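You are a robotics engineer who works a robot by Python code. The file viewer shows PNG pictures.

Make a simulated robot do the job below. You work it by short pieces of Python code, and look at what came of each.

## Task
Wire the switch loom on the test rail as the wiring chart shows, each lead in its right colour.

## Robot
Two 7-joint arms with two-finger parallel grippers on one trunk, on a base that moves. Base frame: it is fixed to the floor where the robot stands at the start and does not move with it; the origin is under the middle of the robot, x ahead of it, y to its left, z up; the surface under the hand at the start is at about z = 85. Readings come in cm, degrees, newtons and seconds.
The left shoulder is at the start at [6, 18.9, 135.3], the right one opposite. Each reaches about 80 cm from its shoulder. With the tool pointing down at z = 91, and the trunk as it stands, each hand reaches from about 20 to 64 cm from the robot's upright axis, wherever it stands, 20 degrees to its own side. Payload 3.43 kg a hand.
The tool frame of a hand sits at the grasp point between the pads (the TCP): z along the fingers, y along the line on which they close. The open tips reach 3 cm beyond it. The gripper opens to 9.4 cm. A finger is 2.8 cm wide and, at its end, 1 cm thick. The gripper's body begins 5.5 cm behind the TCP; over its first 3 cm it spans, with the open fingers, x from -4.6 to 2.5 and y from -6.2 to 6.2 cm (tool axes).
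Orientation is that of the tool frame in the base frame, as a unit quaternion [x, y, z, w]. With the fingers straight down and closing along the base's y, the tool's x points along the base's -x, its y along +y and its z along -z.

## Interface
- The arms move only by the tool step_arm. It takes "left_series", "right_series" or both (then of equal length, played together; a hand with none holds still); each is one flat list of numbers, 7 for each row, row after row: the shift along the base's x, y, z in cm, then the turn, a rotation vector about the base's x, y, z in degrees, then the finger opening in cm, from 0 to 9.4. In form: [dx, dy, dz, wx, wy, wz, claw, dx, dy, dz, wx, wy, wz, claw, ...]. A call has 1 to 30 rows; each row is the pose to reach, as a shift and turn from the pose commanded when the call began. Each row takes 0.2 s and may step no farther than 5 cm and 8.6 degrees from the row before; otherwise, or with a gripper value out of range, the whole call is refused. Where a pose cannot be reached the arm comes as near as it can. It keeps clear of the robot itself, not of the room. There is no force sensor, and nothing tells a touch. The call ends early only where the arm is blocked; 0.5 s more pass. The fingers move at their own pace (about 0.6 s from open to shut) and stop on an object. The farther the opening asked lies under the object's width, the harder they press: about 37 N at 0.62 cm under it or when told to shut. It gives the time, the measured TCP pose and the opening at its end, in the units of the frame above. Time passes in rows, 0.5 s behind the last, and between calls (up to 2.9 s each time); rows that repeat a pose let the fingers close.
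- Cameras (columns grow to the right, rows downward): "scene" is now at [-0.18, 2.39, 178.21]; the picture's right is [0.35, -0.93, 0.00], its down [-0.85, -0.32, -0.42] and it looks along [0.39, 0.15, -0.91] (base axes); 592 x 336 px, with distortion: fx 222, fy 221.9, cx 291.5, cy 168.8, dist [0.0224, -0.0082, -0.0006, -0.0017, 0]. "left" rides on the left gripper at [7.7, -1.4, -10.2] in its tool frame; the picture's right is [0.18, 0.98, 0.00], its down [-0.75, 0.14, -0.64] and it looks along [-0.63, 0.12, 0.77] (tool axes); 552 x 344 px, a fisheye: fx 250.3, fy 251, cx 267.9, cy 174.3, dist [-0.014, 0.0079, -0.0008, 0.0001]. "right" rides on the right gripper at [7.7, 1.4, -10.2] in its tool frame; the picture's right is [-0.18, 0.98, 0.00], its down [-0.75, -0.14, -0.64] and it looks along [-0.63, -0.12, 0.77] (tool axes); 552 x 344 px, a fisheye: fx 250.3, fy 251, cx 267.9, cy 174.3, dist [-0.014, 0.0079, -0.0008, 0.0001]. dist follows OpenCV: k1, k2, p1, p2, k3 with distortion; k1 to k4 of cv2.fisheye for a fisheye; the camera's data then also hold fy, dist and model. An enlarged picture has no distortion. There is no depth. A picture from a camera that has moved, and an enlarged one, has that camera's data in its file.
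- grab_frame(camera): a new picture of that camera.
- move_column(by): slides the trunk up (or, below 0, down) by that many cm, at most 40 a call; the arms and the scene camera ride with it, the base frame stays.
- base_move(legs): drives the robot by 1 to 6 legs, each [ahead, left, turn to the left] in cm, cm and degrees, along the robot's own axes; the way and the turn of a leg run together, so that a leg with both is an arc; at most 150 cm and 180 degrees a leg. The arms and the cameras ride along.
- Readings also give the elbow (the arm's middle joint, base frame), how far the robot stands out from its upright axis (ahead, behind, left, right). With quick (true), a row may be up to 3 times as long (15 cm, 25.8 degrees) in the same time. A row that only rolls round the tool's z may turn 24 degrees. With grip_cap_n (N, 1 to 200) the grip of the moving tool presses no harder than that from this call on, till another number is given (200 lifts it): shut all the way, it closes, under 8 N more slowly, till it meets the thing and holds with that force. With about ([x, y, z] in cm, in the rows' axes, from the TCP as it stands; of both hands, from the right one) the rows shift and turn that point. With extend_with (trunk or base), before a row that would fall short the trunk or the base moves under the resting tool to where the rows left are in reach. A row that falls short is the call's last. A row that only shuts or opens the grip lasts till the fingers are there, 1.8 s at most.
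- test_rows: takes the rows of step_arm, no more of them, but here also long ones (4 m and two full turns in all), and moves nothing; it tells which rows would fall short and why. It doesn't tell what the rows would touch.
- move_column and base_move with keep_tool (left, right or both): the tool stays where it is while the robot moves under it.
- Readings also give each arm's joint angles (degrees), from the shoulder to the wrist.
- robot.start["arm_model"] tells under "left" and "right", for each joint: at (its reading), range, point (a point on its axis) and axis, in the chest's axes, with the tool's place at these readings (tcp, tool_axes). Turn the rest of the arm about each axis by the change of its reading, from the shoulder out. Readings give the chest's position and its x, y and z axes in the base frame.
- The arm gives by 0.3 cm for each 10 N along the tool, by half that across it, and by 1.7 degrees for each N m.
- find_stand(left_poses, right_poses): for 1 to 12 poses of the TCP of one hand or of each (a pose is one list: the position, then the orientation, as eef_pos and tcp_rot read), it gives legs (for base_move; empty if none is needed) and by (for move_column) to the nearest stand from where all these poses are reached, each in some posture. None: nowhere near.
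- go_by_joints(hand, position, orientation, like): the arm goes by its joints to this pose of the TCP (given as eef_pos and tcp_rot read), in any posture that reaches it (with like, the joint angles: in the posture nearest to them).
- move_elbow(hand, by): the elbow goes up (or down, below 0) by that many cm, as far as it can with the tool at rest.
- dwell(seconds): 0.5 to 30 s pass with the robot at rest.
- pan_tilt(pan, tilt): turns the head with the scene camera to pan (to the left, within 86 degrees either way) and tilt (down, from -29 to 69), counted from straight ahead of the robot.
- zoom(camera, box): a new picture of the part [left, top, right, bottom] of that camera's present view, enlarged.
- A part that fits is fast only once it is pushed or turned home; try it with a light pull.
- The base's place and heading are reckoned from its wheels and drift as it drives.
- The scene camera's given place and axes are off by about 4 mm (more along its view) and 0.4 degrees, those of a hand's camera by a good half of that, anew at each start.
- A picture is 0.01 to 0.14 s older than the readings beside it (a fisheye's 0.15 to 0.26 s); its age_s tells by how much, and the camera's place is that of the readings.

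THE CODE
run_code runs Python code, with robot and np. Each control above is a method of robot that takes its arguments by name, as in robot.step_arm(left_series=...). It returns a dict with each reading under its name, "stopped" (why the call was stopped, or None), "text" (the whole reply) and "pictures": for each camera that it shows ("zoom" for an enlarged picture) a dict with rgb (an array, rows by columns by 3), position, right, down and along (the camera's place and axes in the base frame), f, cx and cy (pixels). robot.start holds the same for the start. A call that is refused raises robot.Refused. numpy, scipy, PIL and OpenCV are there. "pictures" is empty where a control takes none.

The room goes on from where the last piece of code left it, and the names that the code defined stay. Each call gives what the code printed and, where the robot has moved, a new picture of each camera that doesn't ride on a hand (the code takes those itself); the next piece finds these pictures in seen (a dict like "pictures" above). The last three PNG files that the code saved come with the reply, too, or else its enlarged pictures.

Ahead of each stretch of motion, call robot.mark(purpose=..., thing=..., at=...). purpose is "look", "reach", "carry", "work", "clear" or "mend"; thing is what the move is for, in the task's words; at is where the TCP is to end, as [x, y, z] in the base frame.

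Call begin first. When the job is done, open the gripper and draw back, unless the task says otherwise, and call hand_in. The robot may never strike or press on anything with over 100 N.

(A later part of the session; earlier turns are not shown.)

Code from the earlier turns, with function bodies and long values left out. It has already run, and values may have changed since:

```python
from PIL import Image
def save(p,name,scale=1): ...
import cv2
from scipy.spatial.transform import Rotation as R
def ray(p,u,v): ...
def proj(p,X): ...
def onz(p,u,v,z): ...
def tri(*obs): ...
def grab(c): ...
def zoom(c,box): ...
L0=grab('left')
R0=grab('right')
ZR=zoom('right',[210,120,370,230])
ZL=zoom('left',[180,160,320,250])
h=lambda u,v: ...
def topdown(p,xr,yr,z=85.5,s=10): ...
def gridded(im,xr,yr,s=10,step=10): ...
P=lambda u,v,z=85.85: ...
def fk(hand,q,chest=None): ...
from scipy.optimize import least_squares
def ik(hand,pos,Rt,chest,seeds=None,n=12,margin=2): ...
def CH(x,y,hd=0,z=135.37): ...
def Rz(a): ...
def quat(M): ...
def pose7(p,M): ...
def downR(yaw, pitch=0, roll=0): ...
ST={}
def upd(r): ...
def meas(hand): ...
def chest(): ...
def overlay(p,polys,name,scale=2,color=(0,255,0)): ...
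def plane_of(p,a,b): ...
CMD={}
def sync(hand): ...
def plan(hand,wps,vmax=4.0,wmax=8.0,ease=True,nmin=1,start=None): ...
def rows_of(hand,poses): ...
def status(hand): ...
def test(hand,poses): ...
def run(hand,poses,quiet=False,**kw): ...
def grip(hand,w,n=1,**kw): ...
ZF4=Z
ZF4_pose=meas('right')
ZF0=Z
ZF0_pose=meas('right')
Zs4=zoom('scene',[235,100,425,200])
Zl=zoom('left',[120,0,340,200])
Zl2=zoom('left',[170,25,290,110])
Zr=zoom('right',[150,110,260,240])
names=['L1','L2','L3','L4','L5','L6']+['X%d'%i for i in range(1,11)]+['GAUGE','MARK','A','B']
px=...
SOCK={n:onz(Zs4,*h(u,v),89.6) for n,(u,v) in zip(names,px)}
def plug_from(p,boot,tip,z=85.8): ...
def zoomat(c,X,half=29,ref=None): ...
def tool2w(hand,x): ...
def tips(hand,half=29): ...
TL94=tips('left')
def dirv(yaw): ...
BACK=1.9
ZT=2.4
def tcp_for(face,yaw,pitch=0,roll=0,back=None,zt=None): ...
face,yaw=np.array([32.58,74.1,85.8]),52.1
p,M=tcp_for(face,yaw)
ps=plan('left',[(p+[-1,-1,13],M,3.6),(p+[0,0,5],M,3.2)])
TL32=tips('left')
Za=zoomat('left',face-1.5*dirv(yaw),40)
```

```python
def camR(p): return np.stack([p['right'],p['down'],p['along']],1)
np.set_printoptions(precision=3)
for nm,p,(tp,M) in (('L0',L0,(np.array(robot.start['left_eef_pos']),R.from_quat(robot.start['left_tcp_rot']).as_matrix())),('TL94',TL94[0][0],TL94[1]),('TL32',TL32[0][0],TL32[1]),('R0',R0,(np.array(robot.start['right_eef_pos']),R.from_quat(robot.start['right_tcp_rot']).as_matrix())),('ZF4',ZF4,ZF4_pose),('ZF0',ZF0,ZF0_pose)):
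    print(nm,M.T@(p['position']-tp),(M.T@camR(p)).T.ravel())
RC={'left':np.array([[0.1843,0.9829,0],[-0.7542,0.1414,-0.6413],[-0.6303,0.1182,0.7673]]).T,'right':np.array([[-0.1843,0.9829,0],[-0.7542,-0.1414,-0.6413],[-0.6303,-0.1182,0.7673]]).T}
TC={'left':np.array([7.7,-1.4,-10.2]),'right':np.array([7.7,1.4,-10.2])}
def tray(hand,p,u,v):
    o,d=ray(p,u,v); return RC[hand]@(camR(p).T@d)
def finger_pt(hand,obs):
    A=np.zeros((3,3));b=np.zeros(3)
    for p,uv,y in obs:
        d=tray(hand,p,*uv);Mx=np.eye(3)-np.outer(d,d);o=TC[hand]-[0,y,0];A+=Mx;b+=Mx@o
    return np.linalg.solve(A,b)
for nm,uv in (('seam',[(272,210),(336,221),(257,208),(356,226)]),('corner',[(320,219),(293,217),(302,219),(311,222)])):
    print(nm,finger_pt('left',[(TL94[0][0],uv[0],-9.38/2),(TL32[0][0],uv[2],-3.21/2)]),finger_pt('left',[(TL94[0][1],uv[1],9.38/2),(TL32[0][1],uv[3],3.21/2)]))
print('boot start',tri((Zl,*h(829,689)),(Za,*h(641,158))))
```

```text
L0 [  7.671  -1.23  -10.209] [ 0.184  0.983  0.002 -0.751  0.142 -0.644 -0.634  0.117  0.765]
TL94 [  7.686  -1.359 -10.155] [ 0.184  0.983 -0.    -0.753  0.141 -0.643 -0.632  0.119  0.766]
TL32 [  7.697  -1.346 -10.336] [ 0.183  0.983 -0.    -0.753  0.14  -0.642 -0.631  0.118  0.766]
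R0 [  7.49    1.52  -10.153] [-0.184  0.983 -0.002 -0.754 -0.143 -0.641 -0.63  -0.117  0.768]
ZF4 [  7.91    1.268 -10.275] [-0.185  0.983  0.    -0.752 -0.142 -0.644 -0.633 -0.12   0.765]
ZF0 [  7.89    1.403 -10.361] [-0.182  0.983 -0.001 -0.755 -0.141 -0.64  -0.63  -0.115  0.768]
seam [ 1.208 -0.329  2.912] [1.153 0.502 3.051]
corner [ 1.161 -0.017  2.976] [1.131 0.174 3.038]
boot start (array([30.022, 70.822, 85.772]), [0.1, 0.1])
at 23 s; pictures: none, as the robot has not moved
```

```python
from scipy.ndimage import map_coordinates, gaussian_filter
d=tray('left',TL94[0][1],161,507); o=TC['left']; print('far corner',o+d*(3.0-o[2])/d[2])
def axis_of(yaw,pitch=0): 
    return np.array([np.cos(np.radians(yaw))*np.cos(np.radians(pitch)),np.sin(np.radians(yaw))*np.cos(np.radians(pitch)),np.sin(np.radians(pitch))])
def sr(p,uv,c,a):
    o,d=ray(p,*uv); n=np.cross(a,d);n/=np.linalg.norm(n); r=(o-c)@n
    t=np.linalg.lstsq(np.stack([a,-d],1),o-c-r*n,rcond=None)[0]; return t[0],r
pts=dict(cable=((604,150),(683,160)),boot0=((590,147),(691,160)),boot1=((540,315),(688,340)),rear=((477,347),(733,390)),bound=((433,693),(667,735)),front=((412,835),(642,880)),pin=((450,975),(562,995)))
def res(x):
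    return [sr(Za,h(*a),np.array([x[0],74.1,85.77]),axis_of(x[1]))[1]+sr(Za,h(*b),np.array([x[0],74.1,85.77]),axis_of(x[1]))[1] for a,b in list(pts.values())[1:]]
x=least_squares(res,[32.58,52]).x; print(x)
c=np.array([x[0],74.1,85.77]);a_=axis_of(x[1])
for k,(a,b) in pts.items(): print(k,np.round(sr(Za,h(*a),c,a_),3),np.round(sr(Za,h(*b),c,a_),3))
for k,uv,r in (('bound top',(548,760),0.76),('front top',(522,908),0.76),('pin tip',(500,1031),0.4),('rear top',(598,420),0.76)):
    print(k,(onz(Za,*h(*uv),85.77+r)-c)@a_)
```

```text
far corner [-1.564  4.832  3.   ]
[32.42  53.611]
cable [-3.966 -0.204] [-3.99   0.234]
boot0 [-3.969 -0.282] [-3.998  0.277]
boot1 [-3.008 -0.42 ] [-3.018  0.435]
rear [-2.77 -0.75] [-2.787  0.74 ]
bound [-0.59  -0.735] [-0.581  0.735]
front [ 0.408 -0.747] [0.448 0.75 ]
pin [ 1.399 -0.377] [1.407 0.373]
bound top -0.6539053264088657
front top 0.37373965495246136
pin tip 1.5131209202100764
rear top -2.7634364669867697
at 23 s; pictures: none, as the robot has not moved
```

```python
DEL={'left':np.array([0.21,-0.08,0.0]),'right':np.zeros(3)}
def fix(hand,p):
    q=dict(p); Rt=camR(p)@RC[hand].T; U,_,Vt=np.linalg.svd(Rt); Rt=U@Vt
    q['Rt']=Rt; q['T']=np.array(p['position'])-Rt@TC[hand]; q['pos0']=np.array(p['position']); q['position']=q['pos0']+Rt@DEL[hand]; q['hand']=hand
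    return q
def hgrab(hand): return fix(hand,grab(hand))
def hzoom(hand,X,half=40,ref=None): return fix(hand,zoomat(hand,X,half,ref or hgrab(hand)))
RB,RP,SB,SR,SP=0.748,0.378,-1.03,-3.2,1.12
def plug_samples(p,c,a,parts='all'):
    v=p['position']-c; v=v-(v@a)*a; v/=np.linalg.norm(v); n=np.cross(a,v)
    X=[];Tn=[]
    for sd in (-1,1):
        for s in np.linspace(-3.05,-0.15,12): X.append(c+s*a+sd*RB*n);Tn.append(a)
        for s in np.linspace(0.55,0.9,3): X.append(c+s*a+sd*RP*n);Tn.append(a)
    for s,r,m in ((SB,RB,65),(-0.03,RB,65),(SP,RP-0.03,45)):
        for ph in np.radians(np.linspace(-m,m,11)):
            X.append(c+s*a+r*(np.cos(ph)*v+np.sin(ph)*n));Tn.append(-np.sin(ph)*v+np.cos(ph)*n)
    return np.array(X),np.array(Tn)
def grads(p,sig):
    key='g%.1f'%sig
    if key not in p:
        im=p['rgb'].astype(np.float32)
        p[key]=(np.stack([gaussian_filter(im[...,k],sig,order=(0,1)) for k in range(3)],-1),np.stack([gaussian_filter(im[...,k],sig,order=(1,0)) for k in range(3)],-1))
    return p[key]
def gdir(p,uv,nn,sig):
    gx,gy=grads(p,sig); u=uv[...,0].astype(np.float32);v=uv[...,1].astype(np.float32)
    sh=u.shape; u=u.reshape(-1,sh[-1]);v=v.reshape(-1,sh[-1])
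    a=cv2.remap(gx,u,v,cv2.INTER_LINEAR).reshape(*sh,3);b=cv2.remap(gy,u,v,cv2.INTER_LINEAR).reshape(*sh,3)
    return np.linalg.norm(a*nn[...,0:1]+b*nn[...,1:2],axis=-1)
def img_normals(p,X,Tn):
    uv=proj(p,X); t=proj(p,X+0.01*Tn)-uv; t/=np.linalg.norm(t,axis=1,keepdims=True); return uv,np.stack([-t[:,1],t[:,0]],1)
def edge_fit(pics,model,x0,searches=(8,4,2.5),mask=None,prior=None):
    x=np.array(x0,float)
    for S in searches:
        tg=[]
        for p in pics:
            X,Tn=model(p,x); uv,nn=img_normals(p,X,Tn)
            ks=np.arange(-S,S+.01,0.25); G=gdir(p,uv[:,None]+ks[None,:,None]*nn[:,None],nn[:,None],1.0)
            j=np.argmax(G*(1-0.35*(ks/S)**2),1); 
            for _ in range(6):
                ii=np.arange(len(j)); jl=np.clip(j-1,0,len(ks)-1); jr=np.clip(j+1,0,len(ks)-1)
                j=np.where(G[ii,jl]>G[ii,j],jl,np.where(G[ii,jr]>G[ii,j],jr,j))
            ok=(G[ii,j]>3)&(j>0)&(j<len(ks)-1)
            if mask: ok&=mask(p,X)
            tg.append((uv+ks[j][:,None]*nn,nn,ok))
        def f(x):
            r=np.concatenate([(((proj(p,model(p,x)[0])-t)*nn).sum(1))[ok] for p,(t,nn,ok) in zip(pics,tg)])
            return np.r_[r,prior(x)] if prior else r
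        r=least_squares(f,x,loss='soft_l1',f_scale=0.5); x=r.x
    return x,float(np.median(np.abs(r.fun))),sum(int(t[2].sum()) for t in tg)
def unocc(p,X,w=None):
    # False where a finger of the camera's hand hides the point
    if 'hand' not in p: return np.ones(len(X),bool)
    w=p.get('w',ST[p['hand']+'_gripper_width']); Xt=(X-p['T'])@p['Rt']; o=TC[p['hand']]+DEL[p['hand']]
    t=np.linspace(0,1,120)[None,:,None]; Q=o+(Xt[:,None]-o)*t; ay=np.abs(Q[...,1]); zz=Q[...,2]
    inner=np.where(zz<1.1,w/2-0.27,w/2+0.03); outer=w/2+np.where(zz<1.2,1.9,1.2)
    hit=(np.abs(Q[...,0])<1.47)&(zz<3.05)&(ay>inner)&(ay<outer)
    hit|=(zz<-5.4)&(Q[...,0]<2.6)&(ay<6.3)
    return ~hit.any(1)
ZP=85.75
def find_plug(p,face,yaw,rng=1.2,yr=10,z=None,free=False):
    z=ZP if z is None else z; best=(-1,)
    a0=dirv(yaw);n0=np.array([-a0[1],a0[0],0]); ctr=np.array([face[0],face[1],z])-1.5*a0
    pxcm=p['f']/np.linalg.norm(ctr-p['position']); sig=max(1.5,round(0.05*pxcm,1)); gs=np.arange(-rng,rng+.01,0.08)
    off=(gs[:,None,None]*a0+gs[None,:,None]*n0).reshape(-1,3)
    for dy in np.arange(-yr,yr+.1,2.5):
        a=dirv(yaw+dy); X,Tn=plug_samples(p,ctr+1.5*a,a); _,nn=img_normals(p,X,Tn)
        uv=proj(p,(X[None]+off[:,None]).reshape(-1,3)).reshape(len(off),len(X),2)
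        sc=np.sqrt(gdir(p,uv,nn[None],sig)).sum(1); k=sc.argmax()
        if sc[k]>best[0]: best=(sc[k],ctr+1.5*a+off[k],yaw+dy)
    x,e,n=edge_fit([p],lambda p,x:plug_samples(p,np.array([x[0],x[1],z]),axis_of(x[2])),[best[1][0],best[1][1],best[2]],mask=unocc)
    out=np.array([x[0],x[1],z]),x[2]
    print('plug',out[0],'yaw %.1f'%x[2],'res %.2f n %d'%(e,n))
    if free:
        x2,e,n=edge_fit([p],lambda p,x:plug_samples(p,x[:3],axis_of(x[3],x[4])),[x[0],x[1],z,x[2],0],searches=(3,2.5),mask=unocc); print(' free',x2,e,n)
    return out
def draw(p,Xs,name=None,scale=1.5,color=(0,255,0)):
    im=cv2.resize(p['rgb'],None,fx=scale,fy=scale,interpolation=cv2.INTER_CUBIC)
    for X in Xs:
        for u,v in (np.atleast_2d(proj(p,X))+0.5)*scale-0.5:
            if abs(u)<1e4 and abs(v)<1e4: cv2.circle(im,(int(round(u)),int(round(v))),1,color,-1)
    if name: Image.fromarray(im).save(name)
    return im
A=fix('left',Za)
face,yaw=find_plug(A,face,yaw,free=True)
draw(A,[plug_samples(A,face,dirv(yaw))[0]],'z1.png',2)
B=fix('left',Zl);B['w']=9.4; find_plug(B,face,yaw,rng=0.6,free=True)
print(A['T'],meas('left')[0],CMD['left'][0])
```

```text
plug [32.615 74.223 85.75 ] yaw 53.6 res 0.37 n 57
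 free [32.609 74.21  85.782 53.538  0.494] 0.22895600012958395 53
plug [32.489 74.097 85.75 ] yaw 54.5 res 0.28 n 63
 free [32.868 74.299 85.046 55.522  5.328] 0.19980458711042276 63
[31.327 72.718 93.377] [31.36 72.67 93.23] [31.413 72.601 93.2  ]
at 23 s; pictures: z1.png
```

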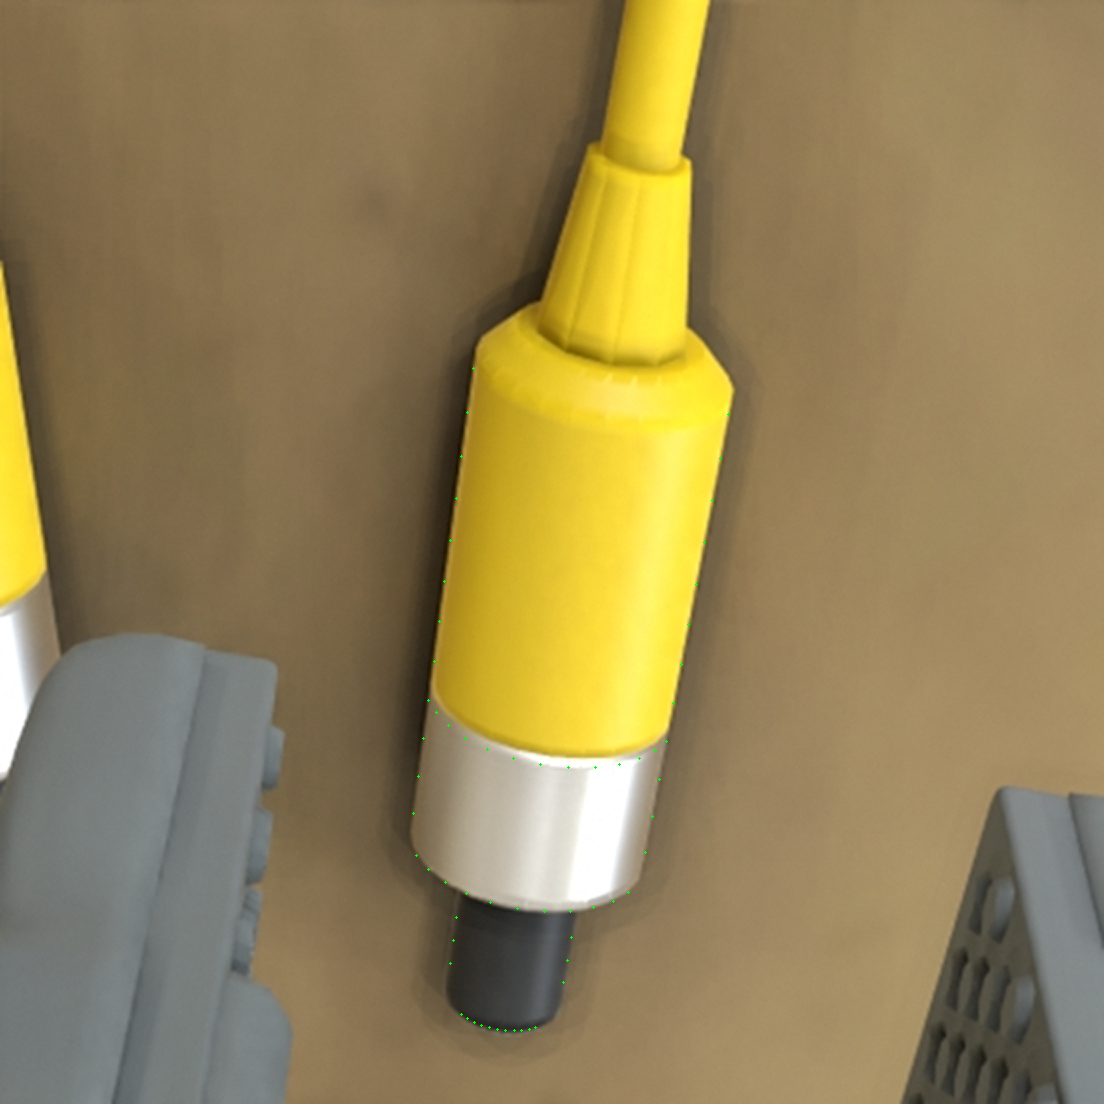

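```python
SH=dict(RB=0.748,RP=0.378,SB=-1.03,SF=-0.03,SP=1.12)
def plug_samples(p,c,a,sh=None):
    sh=sh or SH
    v=p['position']-c; v=v-(v@a)*a; v/=np.linalg.norm(v); n=np.cross(a,v)
    X=[];Tn=[]
    for sd in (-1,1):
        for s in np.linspace(-3.05,-0.15,14): X.append(c+s*a+sd*sh['RB']*n);Tn.append(a)
        for s in np.linspace(0.6,0.95,4): X.append(c+s*a+sd*sh['RP']*n);Tn.append(a)
    for s,r,m in ((sh['SB'],sh['RB'],65),(sh['SF'],sh['RB'],65),(sh['SP'],sh['RP']-0.03,45)):
        for ph in np.radians(np.linspace(-m,m,13)):
            X.append(c+s*a+r*(np.cos(ph)*v+np.sin(ph)*n));Tn.append(-np.sin(ph)*v+np.cos(ph)*n)
    return np.array(X),np.array(Tn)
x,e,n=edge_fit([A],lambda p,x:plug_samples(p,np.array([x[0],x[1],85.77]),axis_of(x[2]),dict(RB=x[3],RP=x[4],SB=x[5],SF=-0.03,SP=x[6])),[face[0],face[1],yaw,0.748,0.378,-1.06,1.12],searches=(4,3,3),mask=unocc); print(x,e,n)
SH=dict(RB=x[3],RP=x[4],SB=x[5],SF=-0.03,SP=x[6])
face,yaw=np.array([x[0],x[1],85.75]),x[2]
p,M=tcp_for(face,yaw); p[2]=88.12
run('left',plan('left',[(p+[0,0,2.5],M,3.0),(p,M,2.8)],vmax=2.2))
A1=hzoom('left',face-1.5*dirv(yaw),45); A1['w']=ST['left_gripper_width']; print('T',A1['T'])
find_plug(A1,face,yaw,rng=0.4,yr=2.5,free=True)
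grip('left',0.0,grip_cap_n=40)
A2=hzoom('left',face-1.5*dirv(yaw),45); A2['w']=ST['left_gripper_width']; print('T',A2['T'])
Image.fromarray(np.hstack([draw(A1,[plug_samples(A1,face,dirv(yaw))[0]],scale=1.3),draw(A2,[plug_samples(A2,face,dirv(yaw))[0]],scale=1.3)])).save('z1.png')
```

```text
[32.606 74.208 53.584  0.748  0.381 -1.089  1.132] 0.2245257933517468 75
left t 23.8 pos [31.33 72.77 88.13] err [-0.149  0.091  0.01 ] rot err [-0.205 -0.103 -0.095] grip 2.84 q [57.3, 75.7, 33.9, 39.6, 0.3, 30.8, -4.2] chest [0.76, 15.12, 134.77]
T [31.442 72.84  88.101]
plug [32.627 73.999 85.75 ] yaw 53.5 res 0.90 n 67
 free [32.745 74.2   85.475 53.65   0.053] 0.28818041324921745 75
left t 24.4 pos [31.34 72.74 88.17] err [-0.139  0.061  0.05 ] rot err [-0.154  0.051 -0.095] grip 1.36 q [57.3, 75.5, 34.1, 39.8, 0.2, 30.7, -4.1] chest [0.76, 15.12, 134.77]
T [31.437 72.807 88.154]
at 25 s; pictures: scene, z1.png
```

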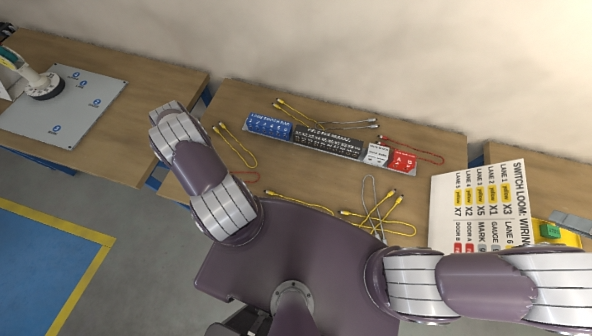

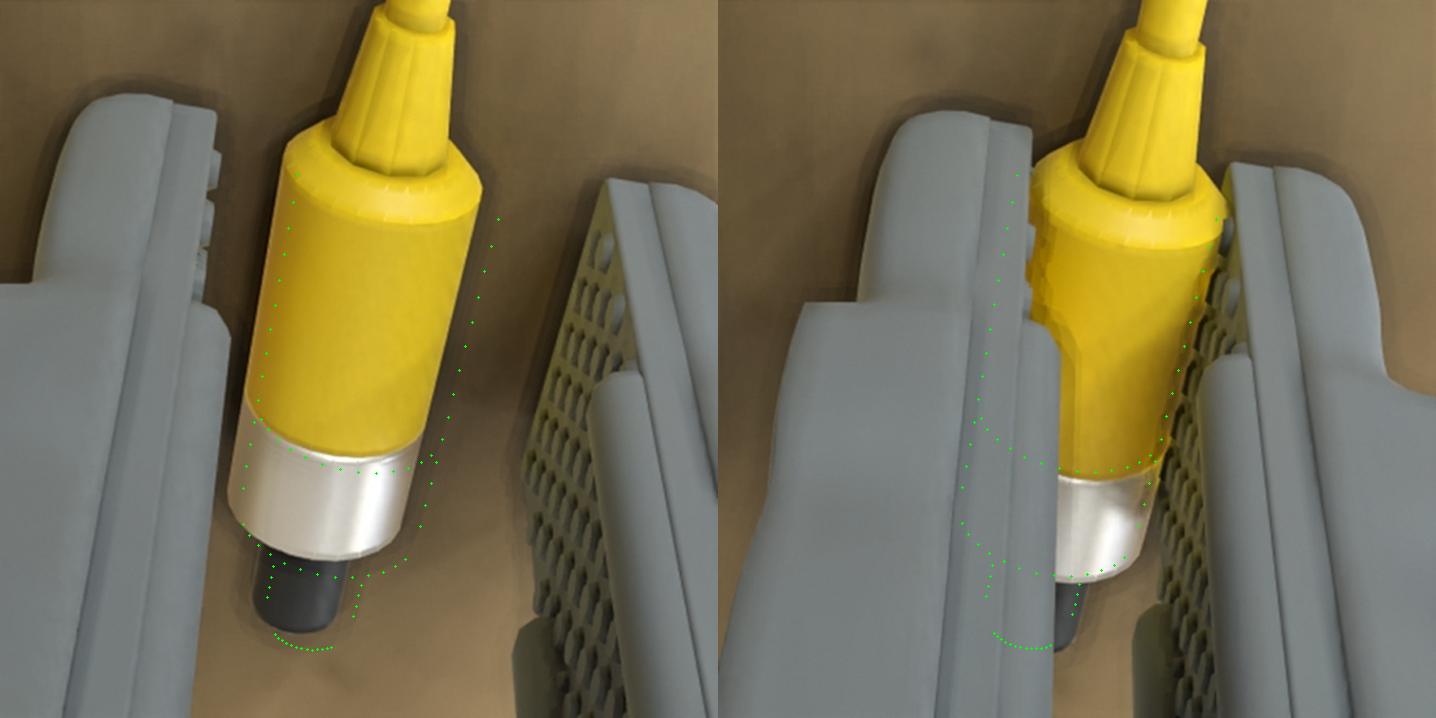

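```python
def inhand(p,z,x0=-1.9,free_z=False,show=True):
    # plug pose in the tool frame: face x, y, z at grip centre, yaw, pitch
    def pose(x):
        a=np.array([-np.cos(np.radians(x[4])),np.sin(np.radians(x[3])),-np.sin(np.radians(x[4]))]); a/=np.linalg.norm(a)
        c=np.array([0,x[1],x[2]])+a*(-x[0]); return c,a
    def model(p,x):
        c,a=pose(x); return plug_samples(p,p['T']+p['Rt']@c,p['Rt']@a)
    best=(-1,)
    for xx in np.arange(x0-0.6,x0+0.6,0.04):
        for yy in (-0.08,-0.04,0,0.04,0.08):
            X,Tn=model(p,[xx,yy,z,0,0]); uv,nn=img_normals(p,X,Tn); ok=unocc(p,X)
            sc=np.sqrt(gdir(p,uv[None],nn[None],2.0))[0][ok].mean()
            if sc>best[0]: best=(sc,[xx,yy,z,0,0])
    x,e,n=edge_fit([p],model,best[1],searches=(6,4,2.5),mask=unocc,prior=lambda x:[(x[2]-z)*(3 if free_z else 300),x[3]*0.5,x[4]*0.15])
    c,a=pose(x); tip=c+1.2*a
    if show: print('in hand: face x %.3f y %.3f z %.3f yaw %.2f pitch %.2f'%tuple(x),'tip',tip,'res %.2f n %d'%(e,n))
    return c,a,model(p,x)[0]
c,a,X=inhand(A2,2.6); inhand(A2,2.6,free_z=True)
YAW=3.5; AX=dirv(YAW); MI=downR(YAW)
S=SOCK['L2']; pre=S-(1.2+1.2+1.9)*AX+[0,0,2.6+3.5]
robot.mark(purpose='carry',thing='yellow plug to LANE 2',at=[float(v) for v in S-1.9*AX+[0,0,2.6]])
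p0,M0,_=CMD['left']
ps=plan('left',[(p0+[0,-0.3,4.5],M0),((p0+pre)/2+[-1,0,6],downR(28)),(pre,MI)],vmax=3.5,wmax=7)
test('left',ps); run('left',ps)
G=hgrab('left'); save(G,'left.png',2)
B1=hzoom('left',tool2w('left',[-1.5,0,2.6]),45,G); c,a,X=inhand(B1,2.6)
B2=hzoom('left',S,90,G); save(B2,'z2.png',2); draw(B1,[X],'z1.png',1.5)
```

```text
in hand: face x -2.043 y -0.060 z 2.600 yaw 0.84 pitch 0.69 tip [-3.243 -0.013  2.561] res 0.19 n 16
in hand: face x -2.142 y -0.035 z 2.741 yaw 0.59 pitch 1.52 tip [-3.34  -0.001  2.652] res 0.25 n 16
every row is in reach
left t 27.6 pos [47.43 53.89 95.82] err [-0.146 -0.153  0.12 ] rot err [-0.114 -0.003  0.051] grip 1.36 q [25.8, 57.8, 39.6, 52.2, 0.4, 30.2, -22.7] chest [0.63, 15.1, 134.93]
in hand: face x -2.034 y -0.007 z 2.600 yaw 0.57 pitch 0.19 tip [-3.234  0.025  2.589] res 0.29 n 13
at 28 s; pictures: scene, left.png, z2.png, z1.png
```

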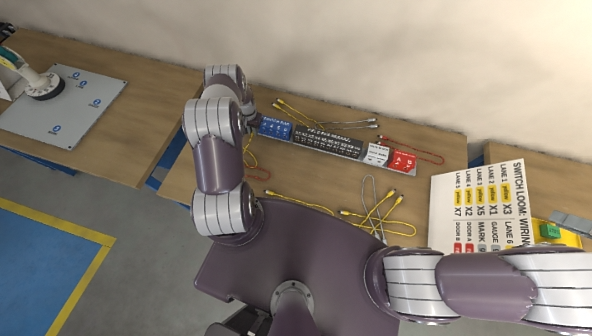

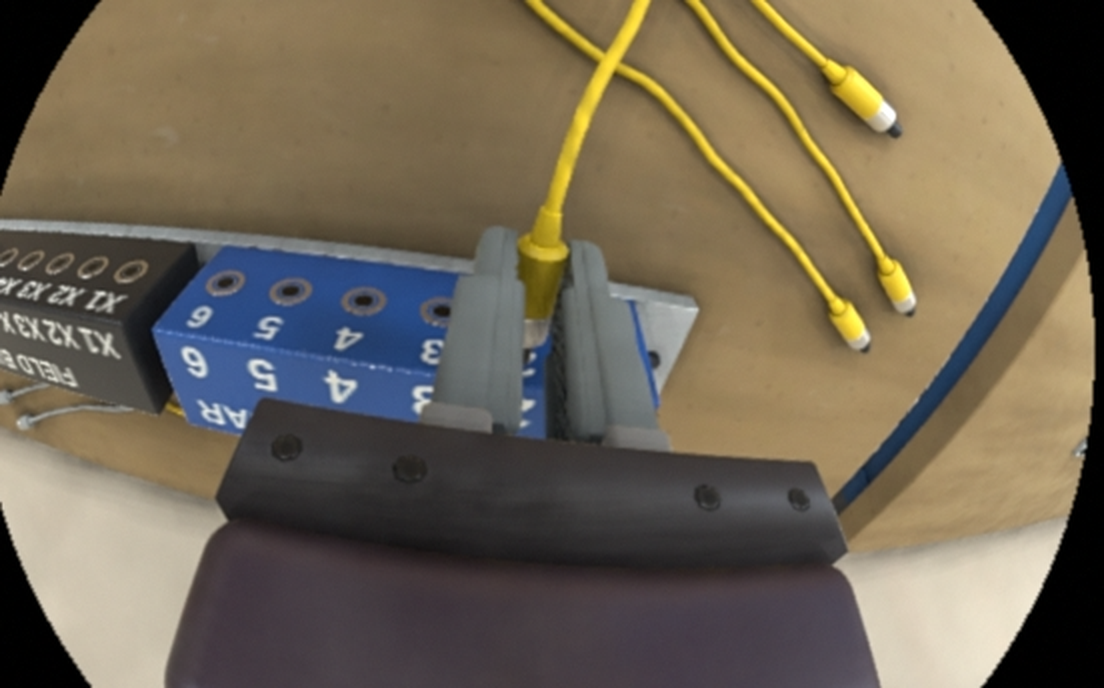

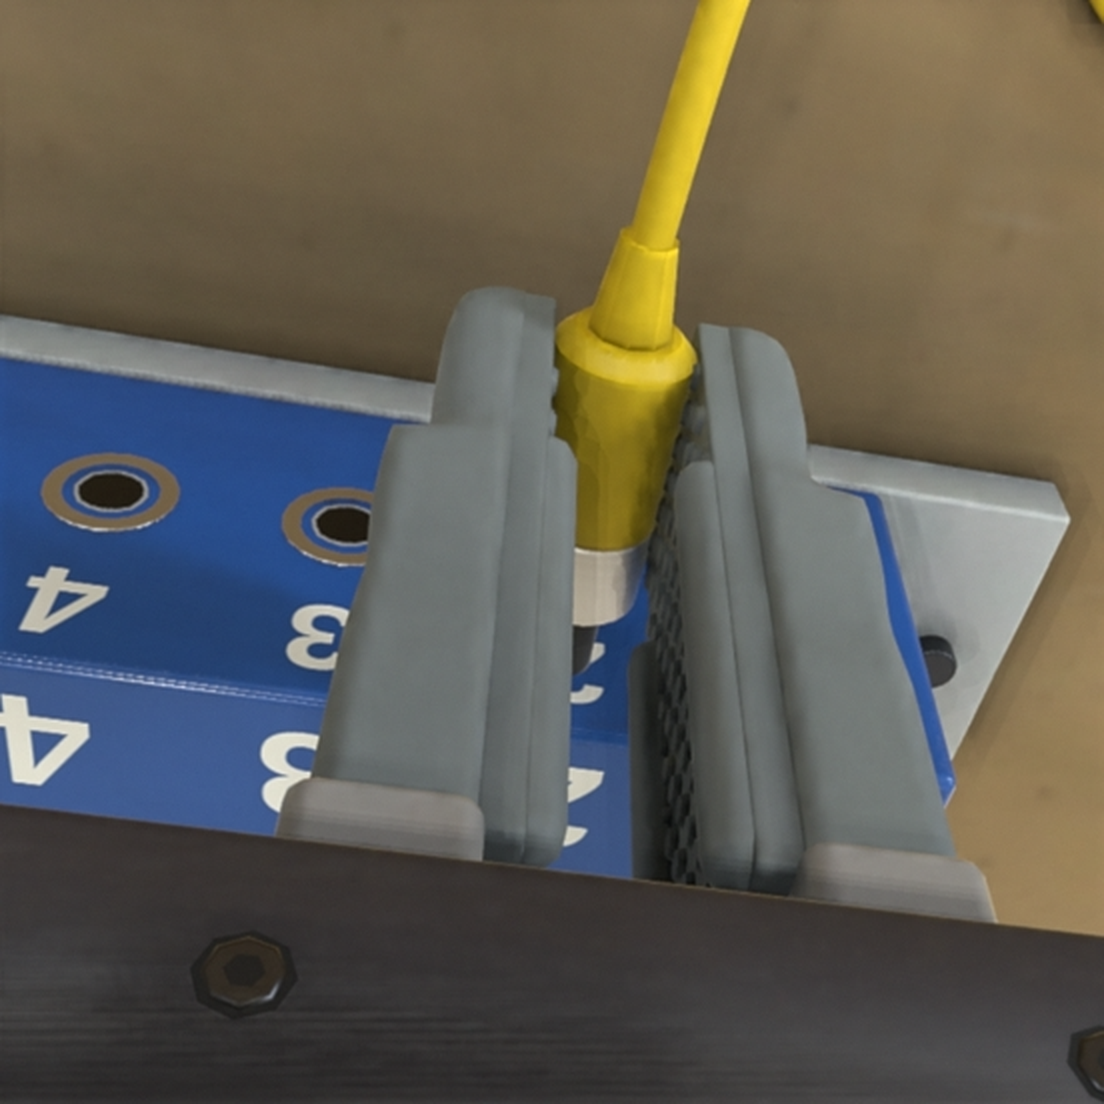

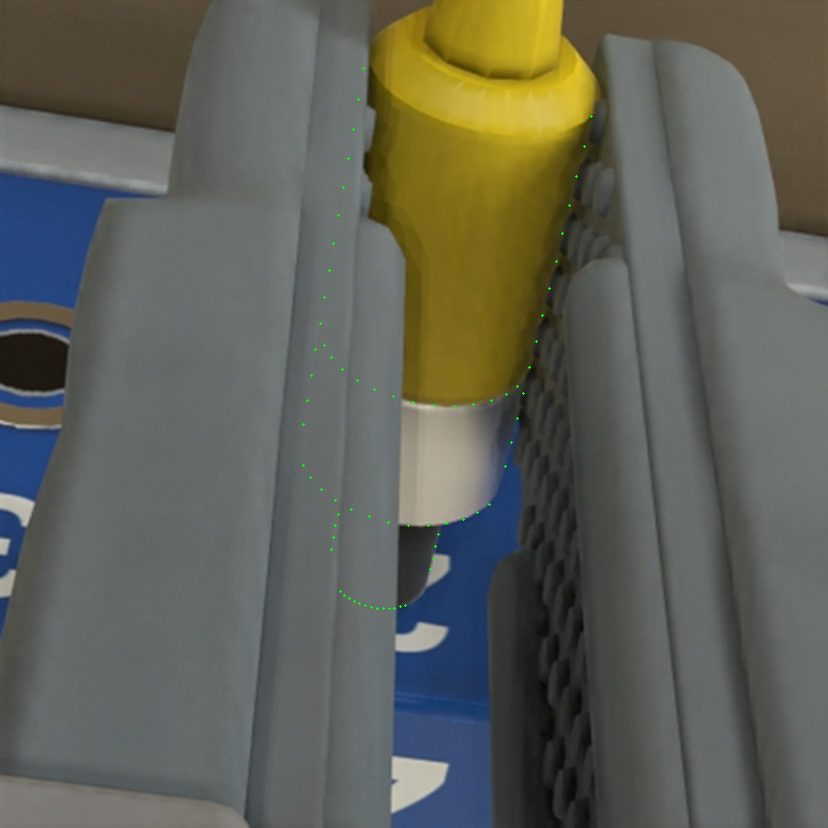

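```python
RING=dict(Ro=0.95,Rh=0.46)
def ring_samples(c,yaw,rs):
    e=dirv(yaw+90); up=np.array([0,0,1.]); ph=np.linspace(0,2*np.pi,24,endpoint=False)
    C=np.cos(ph)[:,None];Sn=np.sin(ph)[:,None]
    return np.concatenate([c+r*(C*e+Sn*up) for r in rs]),np.concatenate([-Sn*e+C*up for r in rs])
def find_ring(p,c,rng=0.6,free=False,yaw=None):
    yaw=YAW if yaw is None else yaw
    e=dirv(yaw+90); up=np.array([0,0,1.]); rs=[RING['Ro'],RING['Rh']]
    X,Tn=ring_samples(c,yaw,rs); _,nn=img_normals(p,X,Tn)
    pxcm=p['f']/np.linalg.norm(c-p['position'])
    gs=np.arange(-rng,rng+.01,0.04); off=(gs[:,None,None]*e+1.5*gs[None,:,None]*up).reshape(-1,3)
    uv=proj(p,(X[None]+off[:,None]).reshape(-1,3)).reshape(len(off),len(X),2)
    sc=np.sqrt(gdir(p,uv,nn[None],max(1.0,round(0.025*pxcm,1)))).sum(1); c1=c+off[sc.argmax()]
    S_=max(1.5,0.05*pxcm)
    if free:
        x,er,n=edge_fit([p],lambda p,x:ring_samples(c1+x[0]*e+x[1]*up,yaw,x[2:4]),[0,0]+rs,searches=(S_*1.5,S_,S_),mask=unocc); print(' radii',x[2:4],er,n)
    else: x,er,n=edge_fit([p],lambda p,x:ring_samples(c1+x[0]*e+x[1]*up,yaw,rs),[0,0],searches=(S_,S_*.7),mask=unocc)
    return c1+x[0]*e+x[1]*up,er,n
ims=[];OBS=[]
for n in ('L4','L5','L6','X1','X2','X3'):
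    Zk=hzoom('left',SOCK[n],29,G); c,er,k=find_ring(Zk,SOCK[n],free=True); print(n,c)
    OBS.append(('A_pre',n,Zk,proj(Zk,c)))
    ims.append(draw(Zk,[ring_samples(c,YAW,[RING['Ro'],RING['Rh']])[0]],scale=1)[76:476,76:476])
Image.fromarray(np.vstack([np.hstack(ims[:3]),np.hstack(ims[3:])])).save('z1.png')
```

```text
radii [0.938 0.442] 0.2485246422741861 48
L4 [52.22  47.763 89.454]
 radii [0.94  0.443] 0.3462028765420002 48
L5 [52.467 44.386 89.425]
 radii [0.944 0.442] 0.27705477210176876 48
L6 [52.715 41.001 89.404]
 radii [0.937 0.435] 0.3302537209166986 48
X1 [53.013 35.156 89.525]
 radii [0.941 0.431] 0.3339188750974753 48
X2 [53.23  32.179 89.518]
 radii [0.939 0.43 ] 0.25038981746727074 48
X3 [53.448 29.172 89.498]
at 28 s; pictures: z1.png
```

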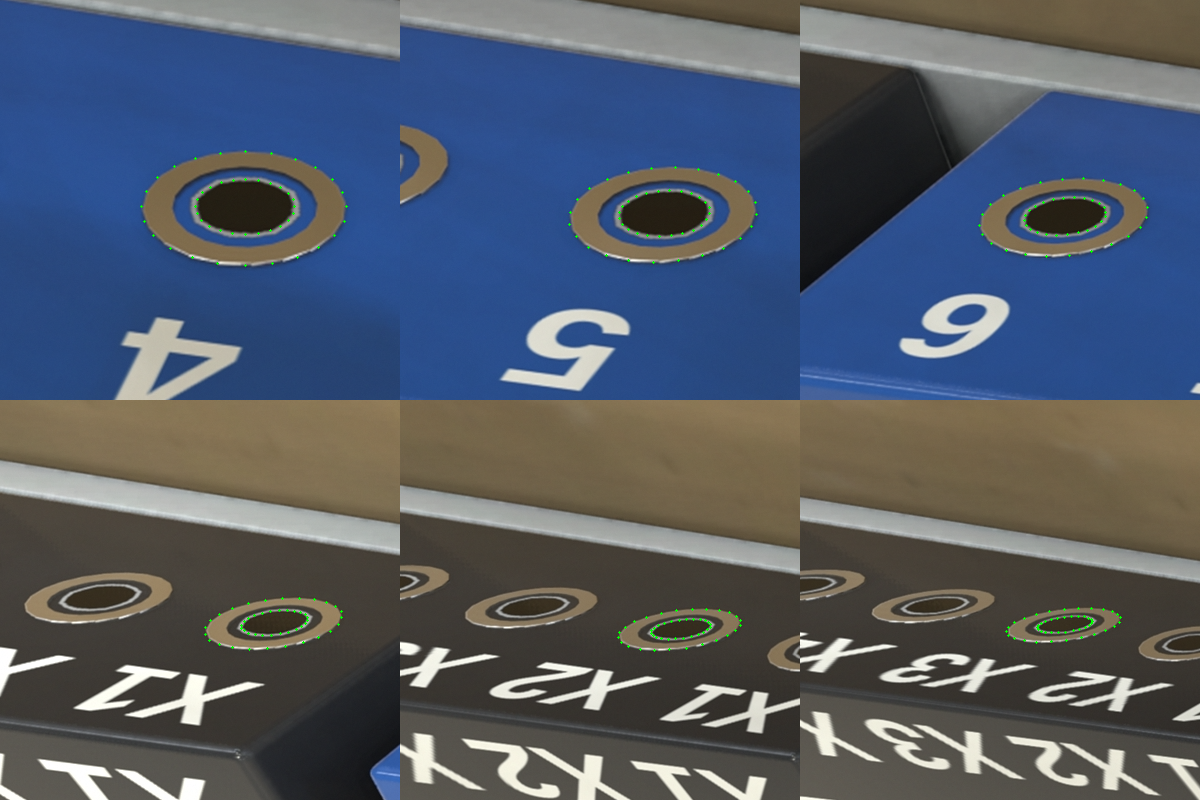

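```python
RING=dict(Ro=0.943,Rh=0.442)
def addobs(tag,p,ns,shift=(0,0,0),rng=0.8,w=None):
    if w: p['w']=w
    for n in ns:
        c,er,k=find_ring(p,SOCK[n]+np.array(shift),rng); OBS.append((tag,n,p,proj(p,c))); print(tag,n,c,round(er,2),k)
addobs('0_L',fix('left',ZL),['L1','L2','L3','L4','L5'],w=9.4)
addobs('0_R',fix('right',ZR),['GAUGE','MARK','A','B'],(0,-0.3,0),w=9.4)
addobs('A_L0',fix('left',Zl),['L1','L2','X1'],w=9.4)
for n in ('X4','X5','X6'): addobs('A_pre',hzoom('left',SOCK[n],29,G),[n],(0,0.4,-0.1),rng=0.4)
addobs('A_S',Zs4,names,rng=0.3)
```

```text
0_L L1 [51.644 57.653 89.481] 0.34 40
0_L L2 [51.869 54.281 89.474] 0.4 42
0_L L3 [52.093 50.917 89.463] 0.45 39
0_L L4 [52.234 47.531 89.541] 0.33 43
0_L L5 [52.481 44.165 89.509] 0.41 46
0_R GAUGE [55.134  0.515 90.288] 0.2 48
0_R MARK [55.389 -3.37  90.252] 0.23 47
0_R A [ 55.761 -10.191  90.319] 0.43 47
0_R B [ 56.058 -14.583  90.282] 0.32 43
A_L0 L1 [51.63  57.894 89.321] 0.55 39
A_L0 L2 [51.853 54.547 89.365] 0.45 36
A_L0 X1 [53.018 35.078 89.421] 0.2 12
A_pre X4 [53.6   26.299 89.556] 0.39 36
A_pre X5 [53.749 23.425 89.617] 0.38 33
A_pre X6 [53.953 20.655 89.157] 0.34 4
A_S L1 [51.642 57.692 89.624] 0.24 41
A_S L2 [51.869 54.282 89.566] 0.25 42
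A_S L3 [52.092 50.934 89.568] 0.26 44
A_S L4 [52.237 47.482 89.694] 0.29 44
A_S L5 [52.484 44.106 89.582] 0.25 42
A_S L6 [52.731 40.734 89.531] 0.23 43
A_S X1 [53.037 34.768 89.614] 0.26 47
A_S X2 [53.255 31.772 89.572] 0.32 47
A_S X3 [53.473 28.773 89.524] 0.33 46
A_S X4 [53.608 25.773 89.573] 0.25 48
A_S X5 [53.765 22.767 89.657] 0.26 48
A_S X6 [53.982 19.782 89.622] 0.33 47
A_S X7 [54.221 16.788 89.469] 0.29 47
A_S X8 [54.397 13.833 89.51 ] 0.26 47
A_S X9 [54.552 10.869 89.522] 0.28 46
A_S X10 [54.733  7.843 89.558] 0.22 47
A_S GAUGE [55.128  0.901 89.584] 0.19 40
A_S MARK [55.391 -3.107 89.531] 0.34 41
A_S A [ 55.772 -10.057  89.624] 0.26 43
A_S B [ 56.072 -14.508  89.609] 0.34 46
at 28 s; pictures: 093_zoom.png, 094_zoom.png, 095_zoom.png
```

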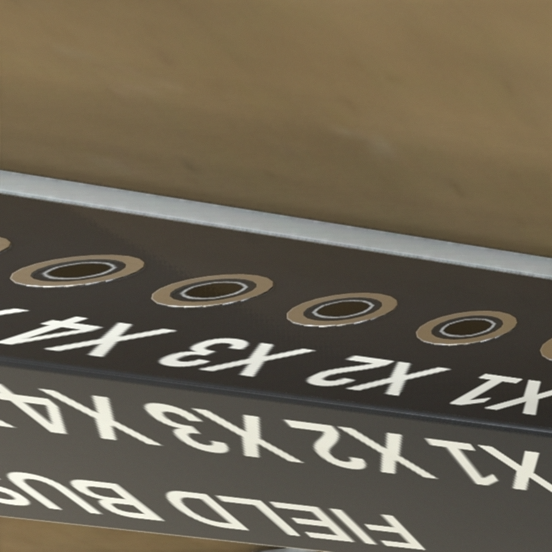

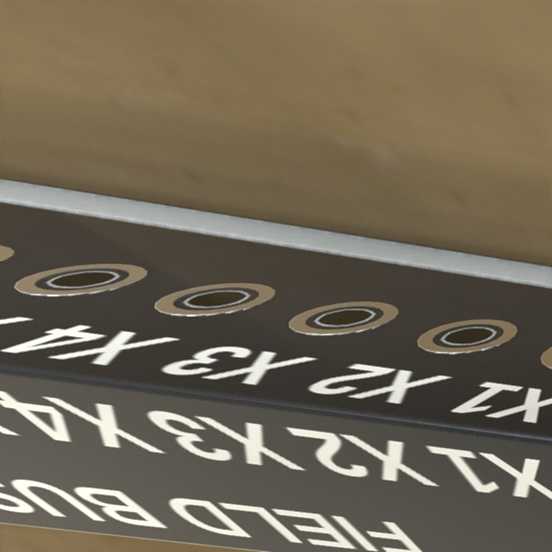

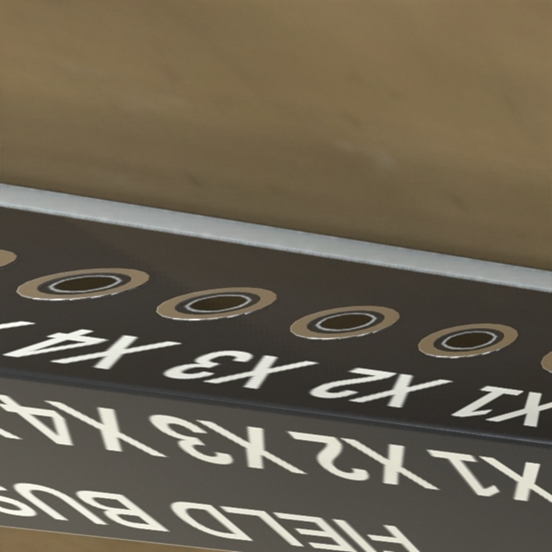

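```python
def blank(): Image.new('RGB',(8,8)).save('b.png')
OBS=[o for o in OBS if not (o[0]=='A_pre' and o[1] in('X6',)) and not (o[0]=='A_L0' and o[1]=='X1')]
def row_s(k):
    pl,g1,px_,g2,pv,g3,pd=k; s=[i*pl for i in range(6)]; s+=[s[-1]+g1+i*px_ for i in range(10)]; s+=[s[-1]+g2,s[-1]+g2+pv]; s+=[s[-1]+g3,s[-1]+g3+pd]
    return dict(zip(names,s))
def row_pts(o,yaw,k): return {n:np.array(o)-s*dirv(yaw+90) for n,s in row_s(k).items()}
def BA(OBS,verbose=True):
    tags=sorted({o[0] for o in OBS}); stands=sorted({t[0] for t in tags}-{'A'}); cams=['left','right','scene']
    rays=[(tags.index(t),n,p,ray(p,*uv)[1]) for t,n,p,uv in OBS]
    def f(x):
        P=row_pts(x[:3],x[3],x[4:11]); cx=x[11:29].reshape(3,6); sx=x[29:29+3*len(stands)].reshape(-1,3); vx=x[29+3*len(stands):].reshape(-1,6); r=[]
        for ti,n,p,d in rays:
            X=P[n]; st=tags[ti][0]
            if st!='A': s=sx[stands.index(st)]; X=Rz(s[2])@(X-[0,15,0])+[s[0],15+s[1],0]
            ci=cams.index(p.get('hand','scene')); Rc=camR(p)
            o=p['position']+Rc@cx[ci,:3]+vx[ti,:3]; w=np.radians(Rc@cx[ci,3:]+vx[ti,3:]); dd=d+np.cross(w,d)
            v=X-o; r+=list(np.cross(v/np.linalg.norm(v),dd)/(0.35/p['f']))
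        r+=list((cx/np.array([[.06]*3+[.25]*3,[.06 if DEL['right'].any() else .25]*3+[.25]*3,[.4,.4,.6]+[.4]*3])).ravel())+list((sx/[.5,.5,.4]).ravel())+list((vx/([.09]*3+[.12]*3)).ravel())
        return np.array(r)
    x0=np.r_[51.64,57.8,89.5,3.5,3.4,5.9,3,6.9,4,6.9,4.4,np.zeros(18+3*len(stands)+6*len(tags))]
    r=least_squares(f,x0,loss='soft_l1',f_scale=2); x=r.x; sd=np.sqrt(np.diag(np.linalg.inv(r.jac.T@r.jac)))
    if verbose:
        print('row',x[:11],'\n sd',sd[:11]); print('cams',x[11:29].reshape(3,6)); print('stands',stands,x[29:29+3*len(stands)])
        for t,v in zip(tags,x[29+3*len(stands):].reshape(-1,6)): print(t,v)
        e=np.linalg.norm(r.fun[:3*len(rays)].reshape(-1,3),axis=1)*0.35; print('px res',[(o[0],o[1],round(float(k),1)) for o,k in zip(OBS,e) if k>0.7],np.median(e))
    return x
xb=BA(OBS); blank()
```

```text
row [51.74  57.938 89.254  3.745  3.408  6.018  3.008  7.014  3.996  7.011  4.505] 
 sd [0.159 0.127 0.168 0.209 0.017 0.029 0.013 0.065 0.035 0.049 0.04 ]
cams [[-0.004  0.005  0.004 -0.064  0.053  0.075]
 [ 0.004 -0.108 -0.07   0.084  0.019 -0.079]
 [-0.051 -0.025 -0.014 -0.004  0.002 -0.196]]
stands ['0'] [ 0.184 -0.059 -0.128]
0_L [ 0.01  -0.002  0.006 -0.017 -0.019  0.014]
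0_R [-0.016  0.003 -0.002 -0.005  0.02   0.017]
A_L0 [-0.011  0.    -0.003  0.005  0.016 -0.01 ]
A_S [ 0.     0.003  0.001 -0.007 -0.002  0.015]
A_pre [ 0.017 -0.005 -0.001  0.035 -0.006 -0.009]
px res [] 0.09942742169662967
at 28 s; pictures: b.png
```

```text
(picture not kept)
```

```python
KROW=[3.4,6,3,7,4,7,4.5]; SROW=row_s(KROW)
YAW=3.7; AX=dirv(YAW); MI=downR(YAW)
SOCK=row_pts([51.74,57.92,89.27],YAW,KROW)
def row_fit(obs,target,yaw0=None):
    yaw0=YAW if yaw0 is None else yaw0
    rays=[(n,p,ray(p,*uv)[1]) for n,p,uv in obs]; S0=SOCK[target]
    def pts(x,n): 
        ds=SROW[n]-SROW[target]; return x[:3]-ds*(dirv(x[3]+90)+[0,0,np.radians(x[4])])
    def f(x):
        r=[]
        for n,p,d in rays:
            v=pts(x,n)-p['position']; r+=list(np.cross(v/np.linalg.norm(v),d)/(0.3/p['f']))
        return np.r_[r,(x[:3]-S0)/0.5,(x[3]-yaw0)/0.3,x[4]/0.2]
    r=least_squares(f,np.r_[S0,yaw0,0],loss='soft_l1',f_scale=2); sd=np.sqrt(np.diag(np.linalg.inv(r.jac.T@r.jac)))
    e=np.linalg.norm(r.fun[:3*len(rays)].reshape(-1,3),axis=1)*0.3
    return r.x,sd,e
x,sd,e=row_fit([(o[1],o[2],o[3]) for o in OBS if o[0]=='A_pre'],'L2'); print(x,sd,e)
St=(x[:3]-G['T'])@G['Rt']; print('socket in tool',St)
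tipc=np.array([-2.035,0.0,2.58])
def aim(hand,St,face_t,gap,M_new=None):
    # commanded TCP that puts the plug's shoulder `gap` before the socket
    p,M,_=CMD[hand]; Mn=M if M_new is None else M_new
    return p+M@St-gap*AX-Mn@face_t
tgt=aim('left',St,tipc,1.7,MI); print(tgt,CMD['left'][0])
run('left',plan('left',[(tgt+[-0.3,0,1.2],MI),(tgt,MI)],vmax=2))
FULL=set()
def look_row(hand,target,cands=None,rng=0.45,tag=None,shift=np.zeros(3)):
    G=hgrab(hand); obs=[]; ims=[]
    cands=cands or sorted([n for n in names if n not in FULL],key=lambda n:abs(SROW[n]-SROW[target]))
    for n in cands:
        if len(obs)>=6 or abs(SROW[n]-SROW[target])>27: break
        X,_=ring_samples(SOCK[n]+shift,YAW,[1.05]); uv=proj(G,X)
        if unocc(G,X).mean()<0.9 or uv[:,0].min()<18 or uv[:,0].max()>534 or uv[:,1].min()<6 or np.hypot(uv[:,0]-268,uv[:,1]-174).max()>268: continue
        Zk=hzoom(hand,SOCK[n]+shift,29,G); c,er,k=find_ring(Zk,SOCK[n]+shift,rng)
        if k>=30 and er<0.6: obs.append((n,Zk,proj(Zk,c)))
        else: print('skip',n,er,k)
    x,sd,e=row_fit(obs,target)
    if e.max()>1.5 and len(obs)>3:
        obs=[o for o,k in zip(obs,e) if k<e.max()]; x,sd,e=row_fit(obs,target)
    if tag: OBS.extend([(tag,)+o for o in obs])
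    St=(x[:3]-G['T'])@G['Rt']; at=G['Rt'].T@dirv(x[3])
    print('row',[o[0] for o in obs],'res',e.round(1),'S',x,'sd',sd[:3]); print(' socket in tool',St,'axis',at)
    return G,St,at,x
G,St,at,x=look_row('left','L2',tag='A_2')
B1=hzoom('left',tool2w('left',[-2.5,0,2.6]),40,G); c,a,X=inhand(B1,2.6)
draw(B1,[X,ring_samples(x[:3],YAW,[0.943,0.442])[0]],'z1.png',2)
```

```text
[51.895 54.506 89.278  3.773 -0.14 ] [0.024 0.008 0.03  0.048 0.06 ] [0.086 0.145 0.121 0.172 0.082 0.102 0.089 0.087]
socket in tool [-4.434  0.366  6.34 ]
[48.252 54.438 91.94 ] [47.576 54.043 95.7  ]
left t 28.8 pos [48.27 54.35 91.99] err [ 0.018 -0.088  0.05 ] rot err [ 0.     0.    -0.149] grip 1.36 q [26.0, 67.6, 35.8, 45.3, 0.3, 31.2, -22.8] chest [0.67, 15.09, 134.93]
row ['L4', 'L5', 'L6', 'X1'] res [0.  0.1 0.2 0.2] S [52.044 54.524 89.25   3.704 -0.112] sd [0.038 0.011 0.041]
 socket in tool [-3.676 -0.171  2.672] axis [-1.     0.001  0.004]
in hand: face x -2.034 y -0.003 z 2.600 yaw 0.13 pitch 0.26 tip [-3.234  0.004  2.585] res 0.13 n 13
at 29 s; pictures: scene, z1.png
```

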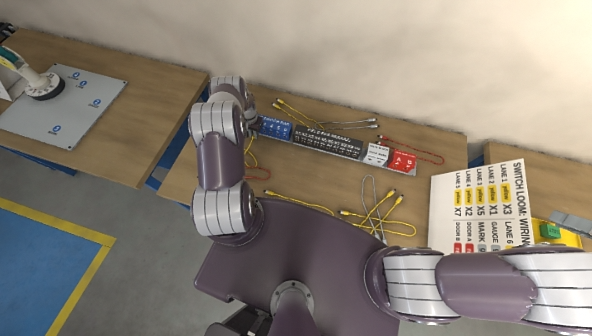

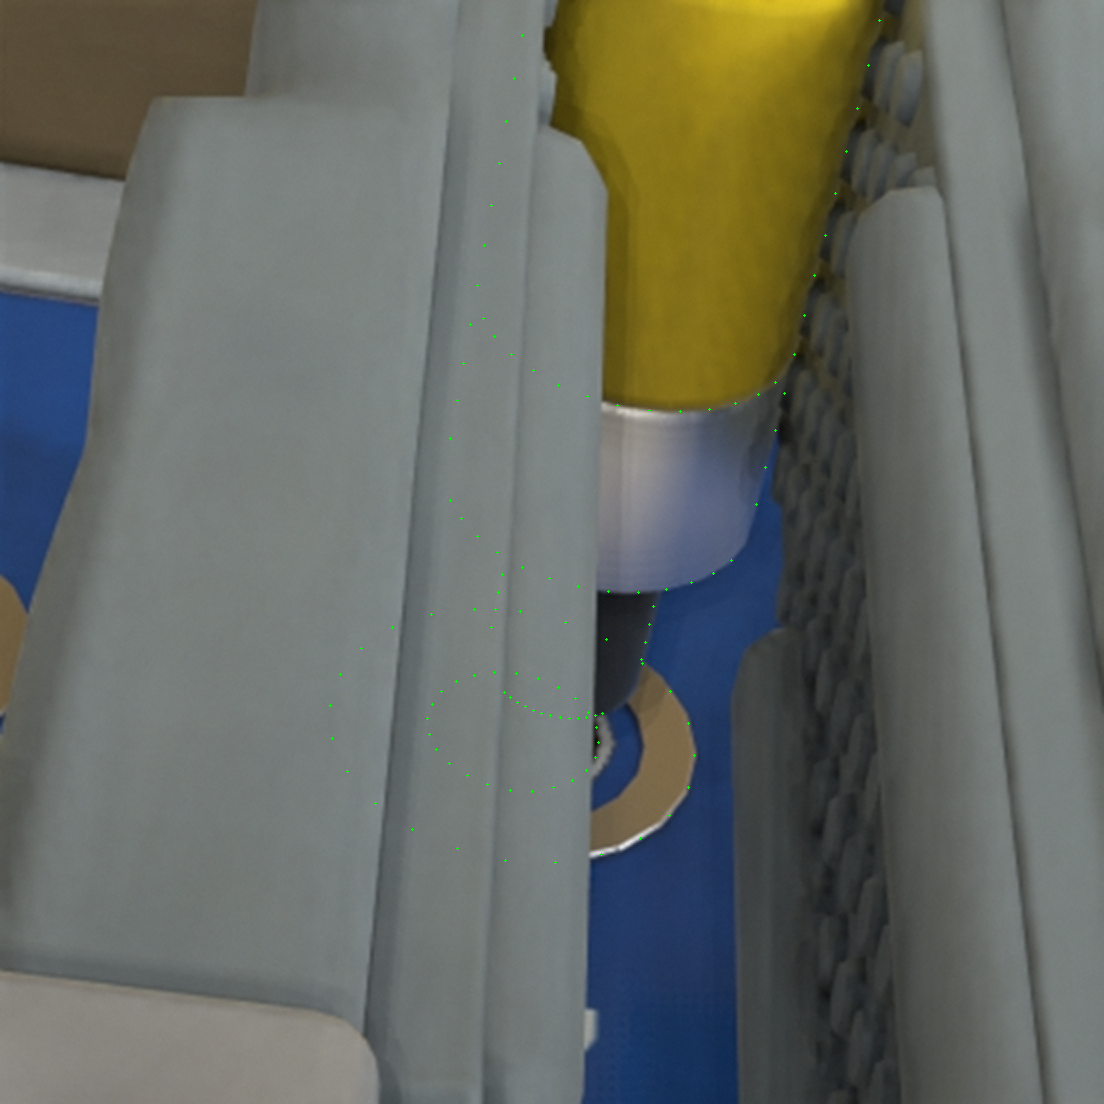

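```python
robot.mark(purpose='work',thing='yellow plug into LANE 2',at=[float(v) for v in SOCK['L2']-2.0*AX+[0,0,2.6]])
tgt=aim('left',St,c,1.35); print(tgt-CMD['left'][0])
run('left',[(tgt,MI,0.0)])
G,St,at,x=look_row('left','L2',tag='A_3')
B1=hzoom('left',tool2w('left',[-2.5,0,2.6]),30,G); c,a,X=inhand(B1,2.6)
draw(B1,[X,ring_samples(x[:3],YAW,[0.943,0.442])[0]],'z1.png',1.5)
```

```text
[ 0.302 -0.153 -0.081]
left t 29.9 pos [48.58 54.24 91.92] err [ 0.025 -0.045  0.061] rot err [-0.114 -0.004 -0.149] grip 1.36 q [25.8, 68.1, 35.4, 45.0, 0.3, 31.5, -22.5] chest [0.67, 15.09, 134.93]
row ['L4', 'L5', 'L6', 'X1'] res [0.1 0.3 0.2 0. ] S [52.06  54.409 89.271  3.675  0.083] sd [0.037 0.011 0.04 ]
 socket in tool [-3.599 -0.089  2.576] axis [-1.     0.001  0.   ]
in hand: face x -2.038 y -0.012 z 2.600 yaw 0.45 pitch 0.10 tip [-3.238  0.014  2.594] res 0.22 n 13
at 30 s; pictures: scene, z1.png
```

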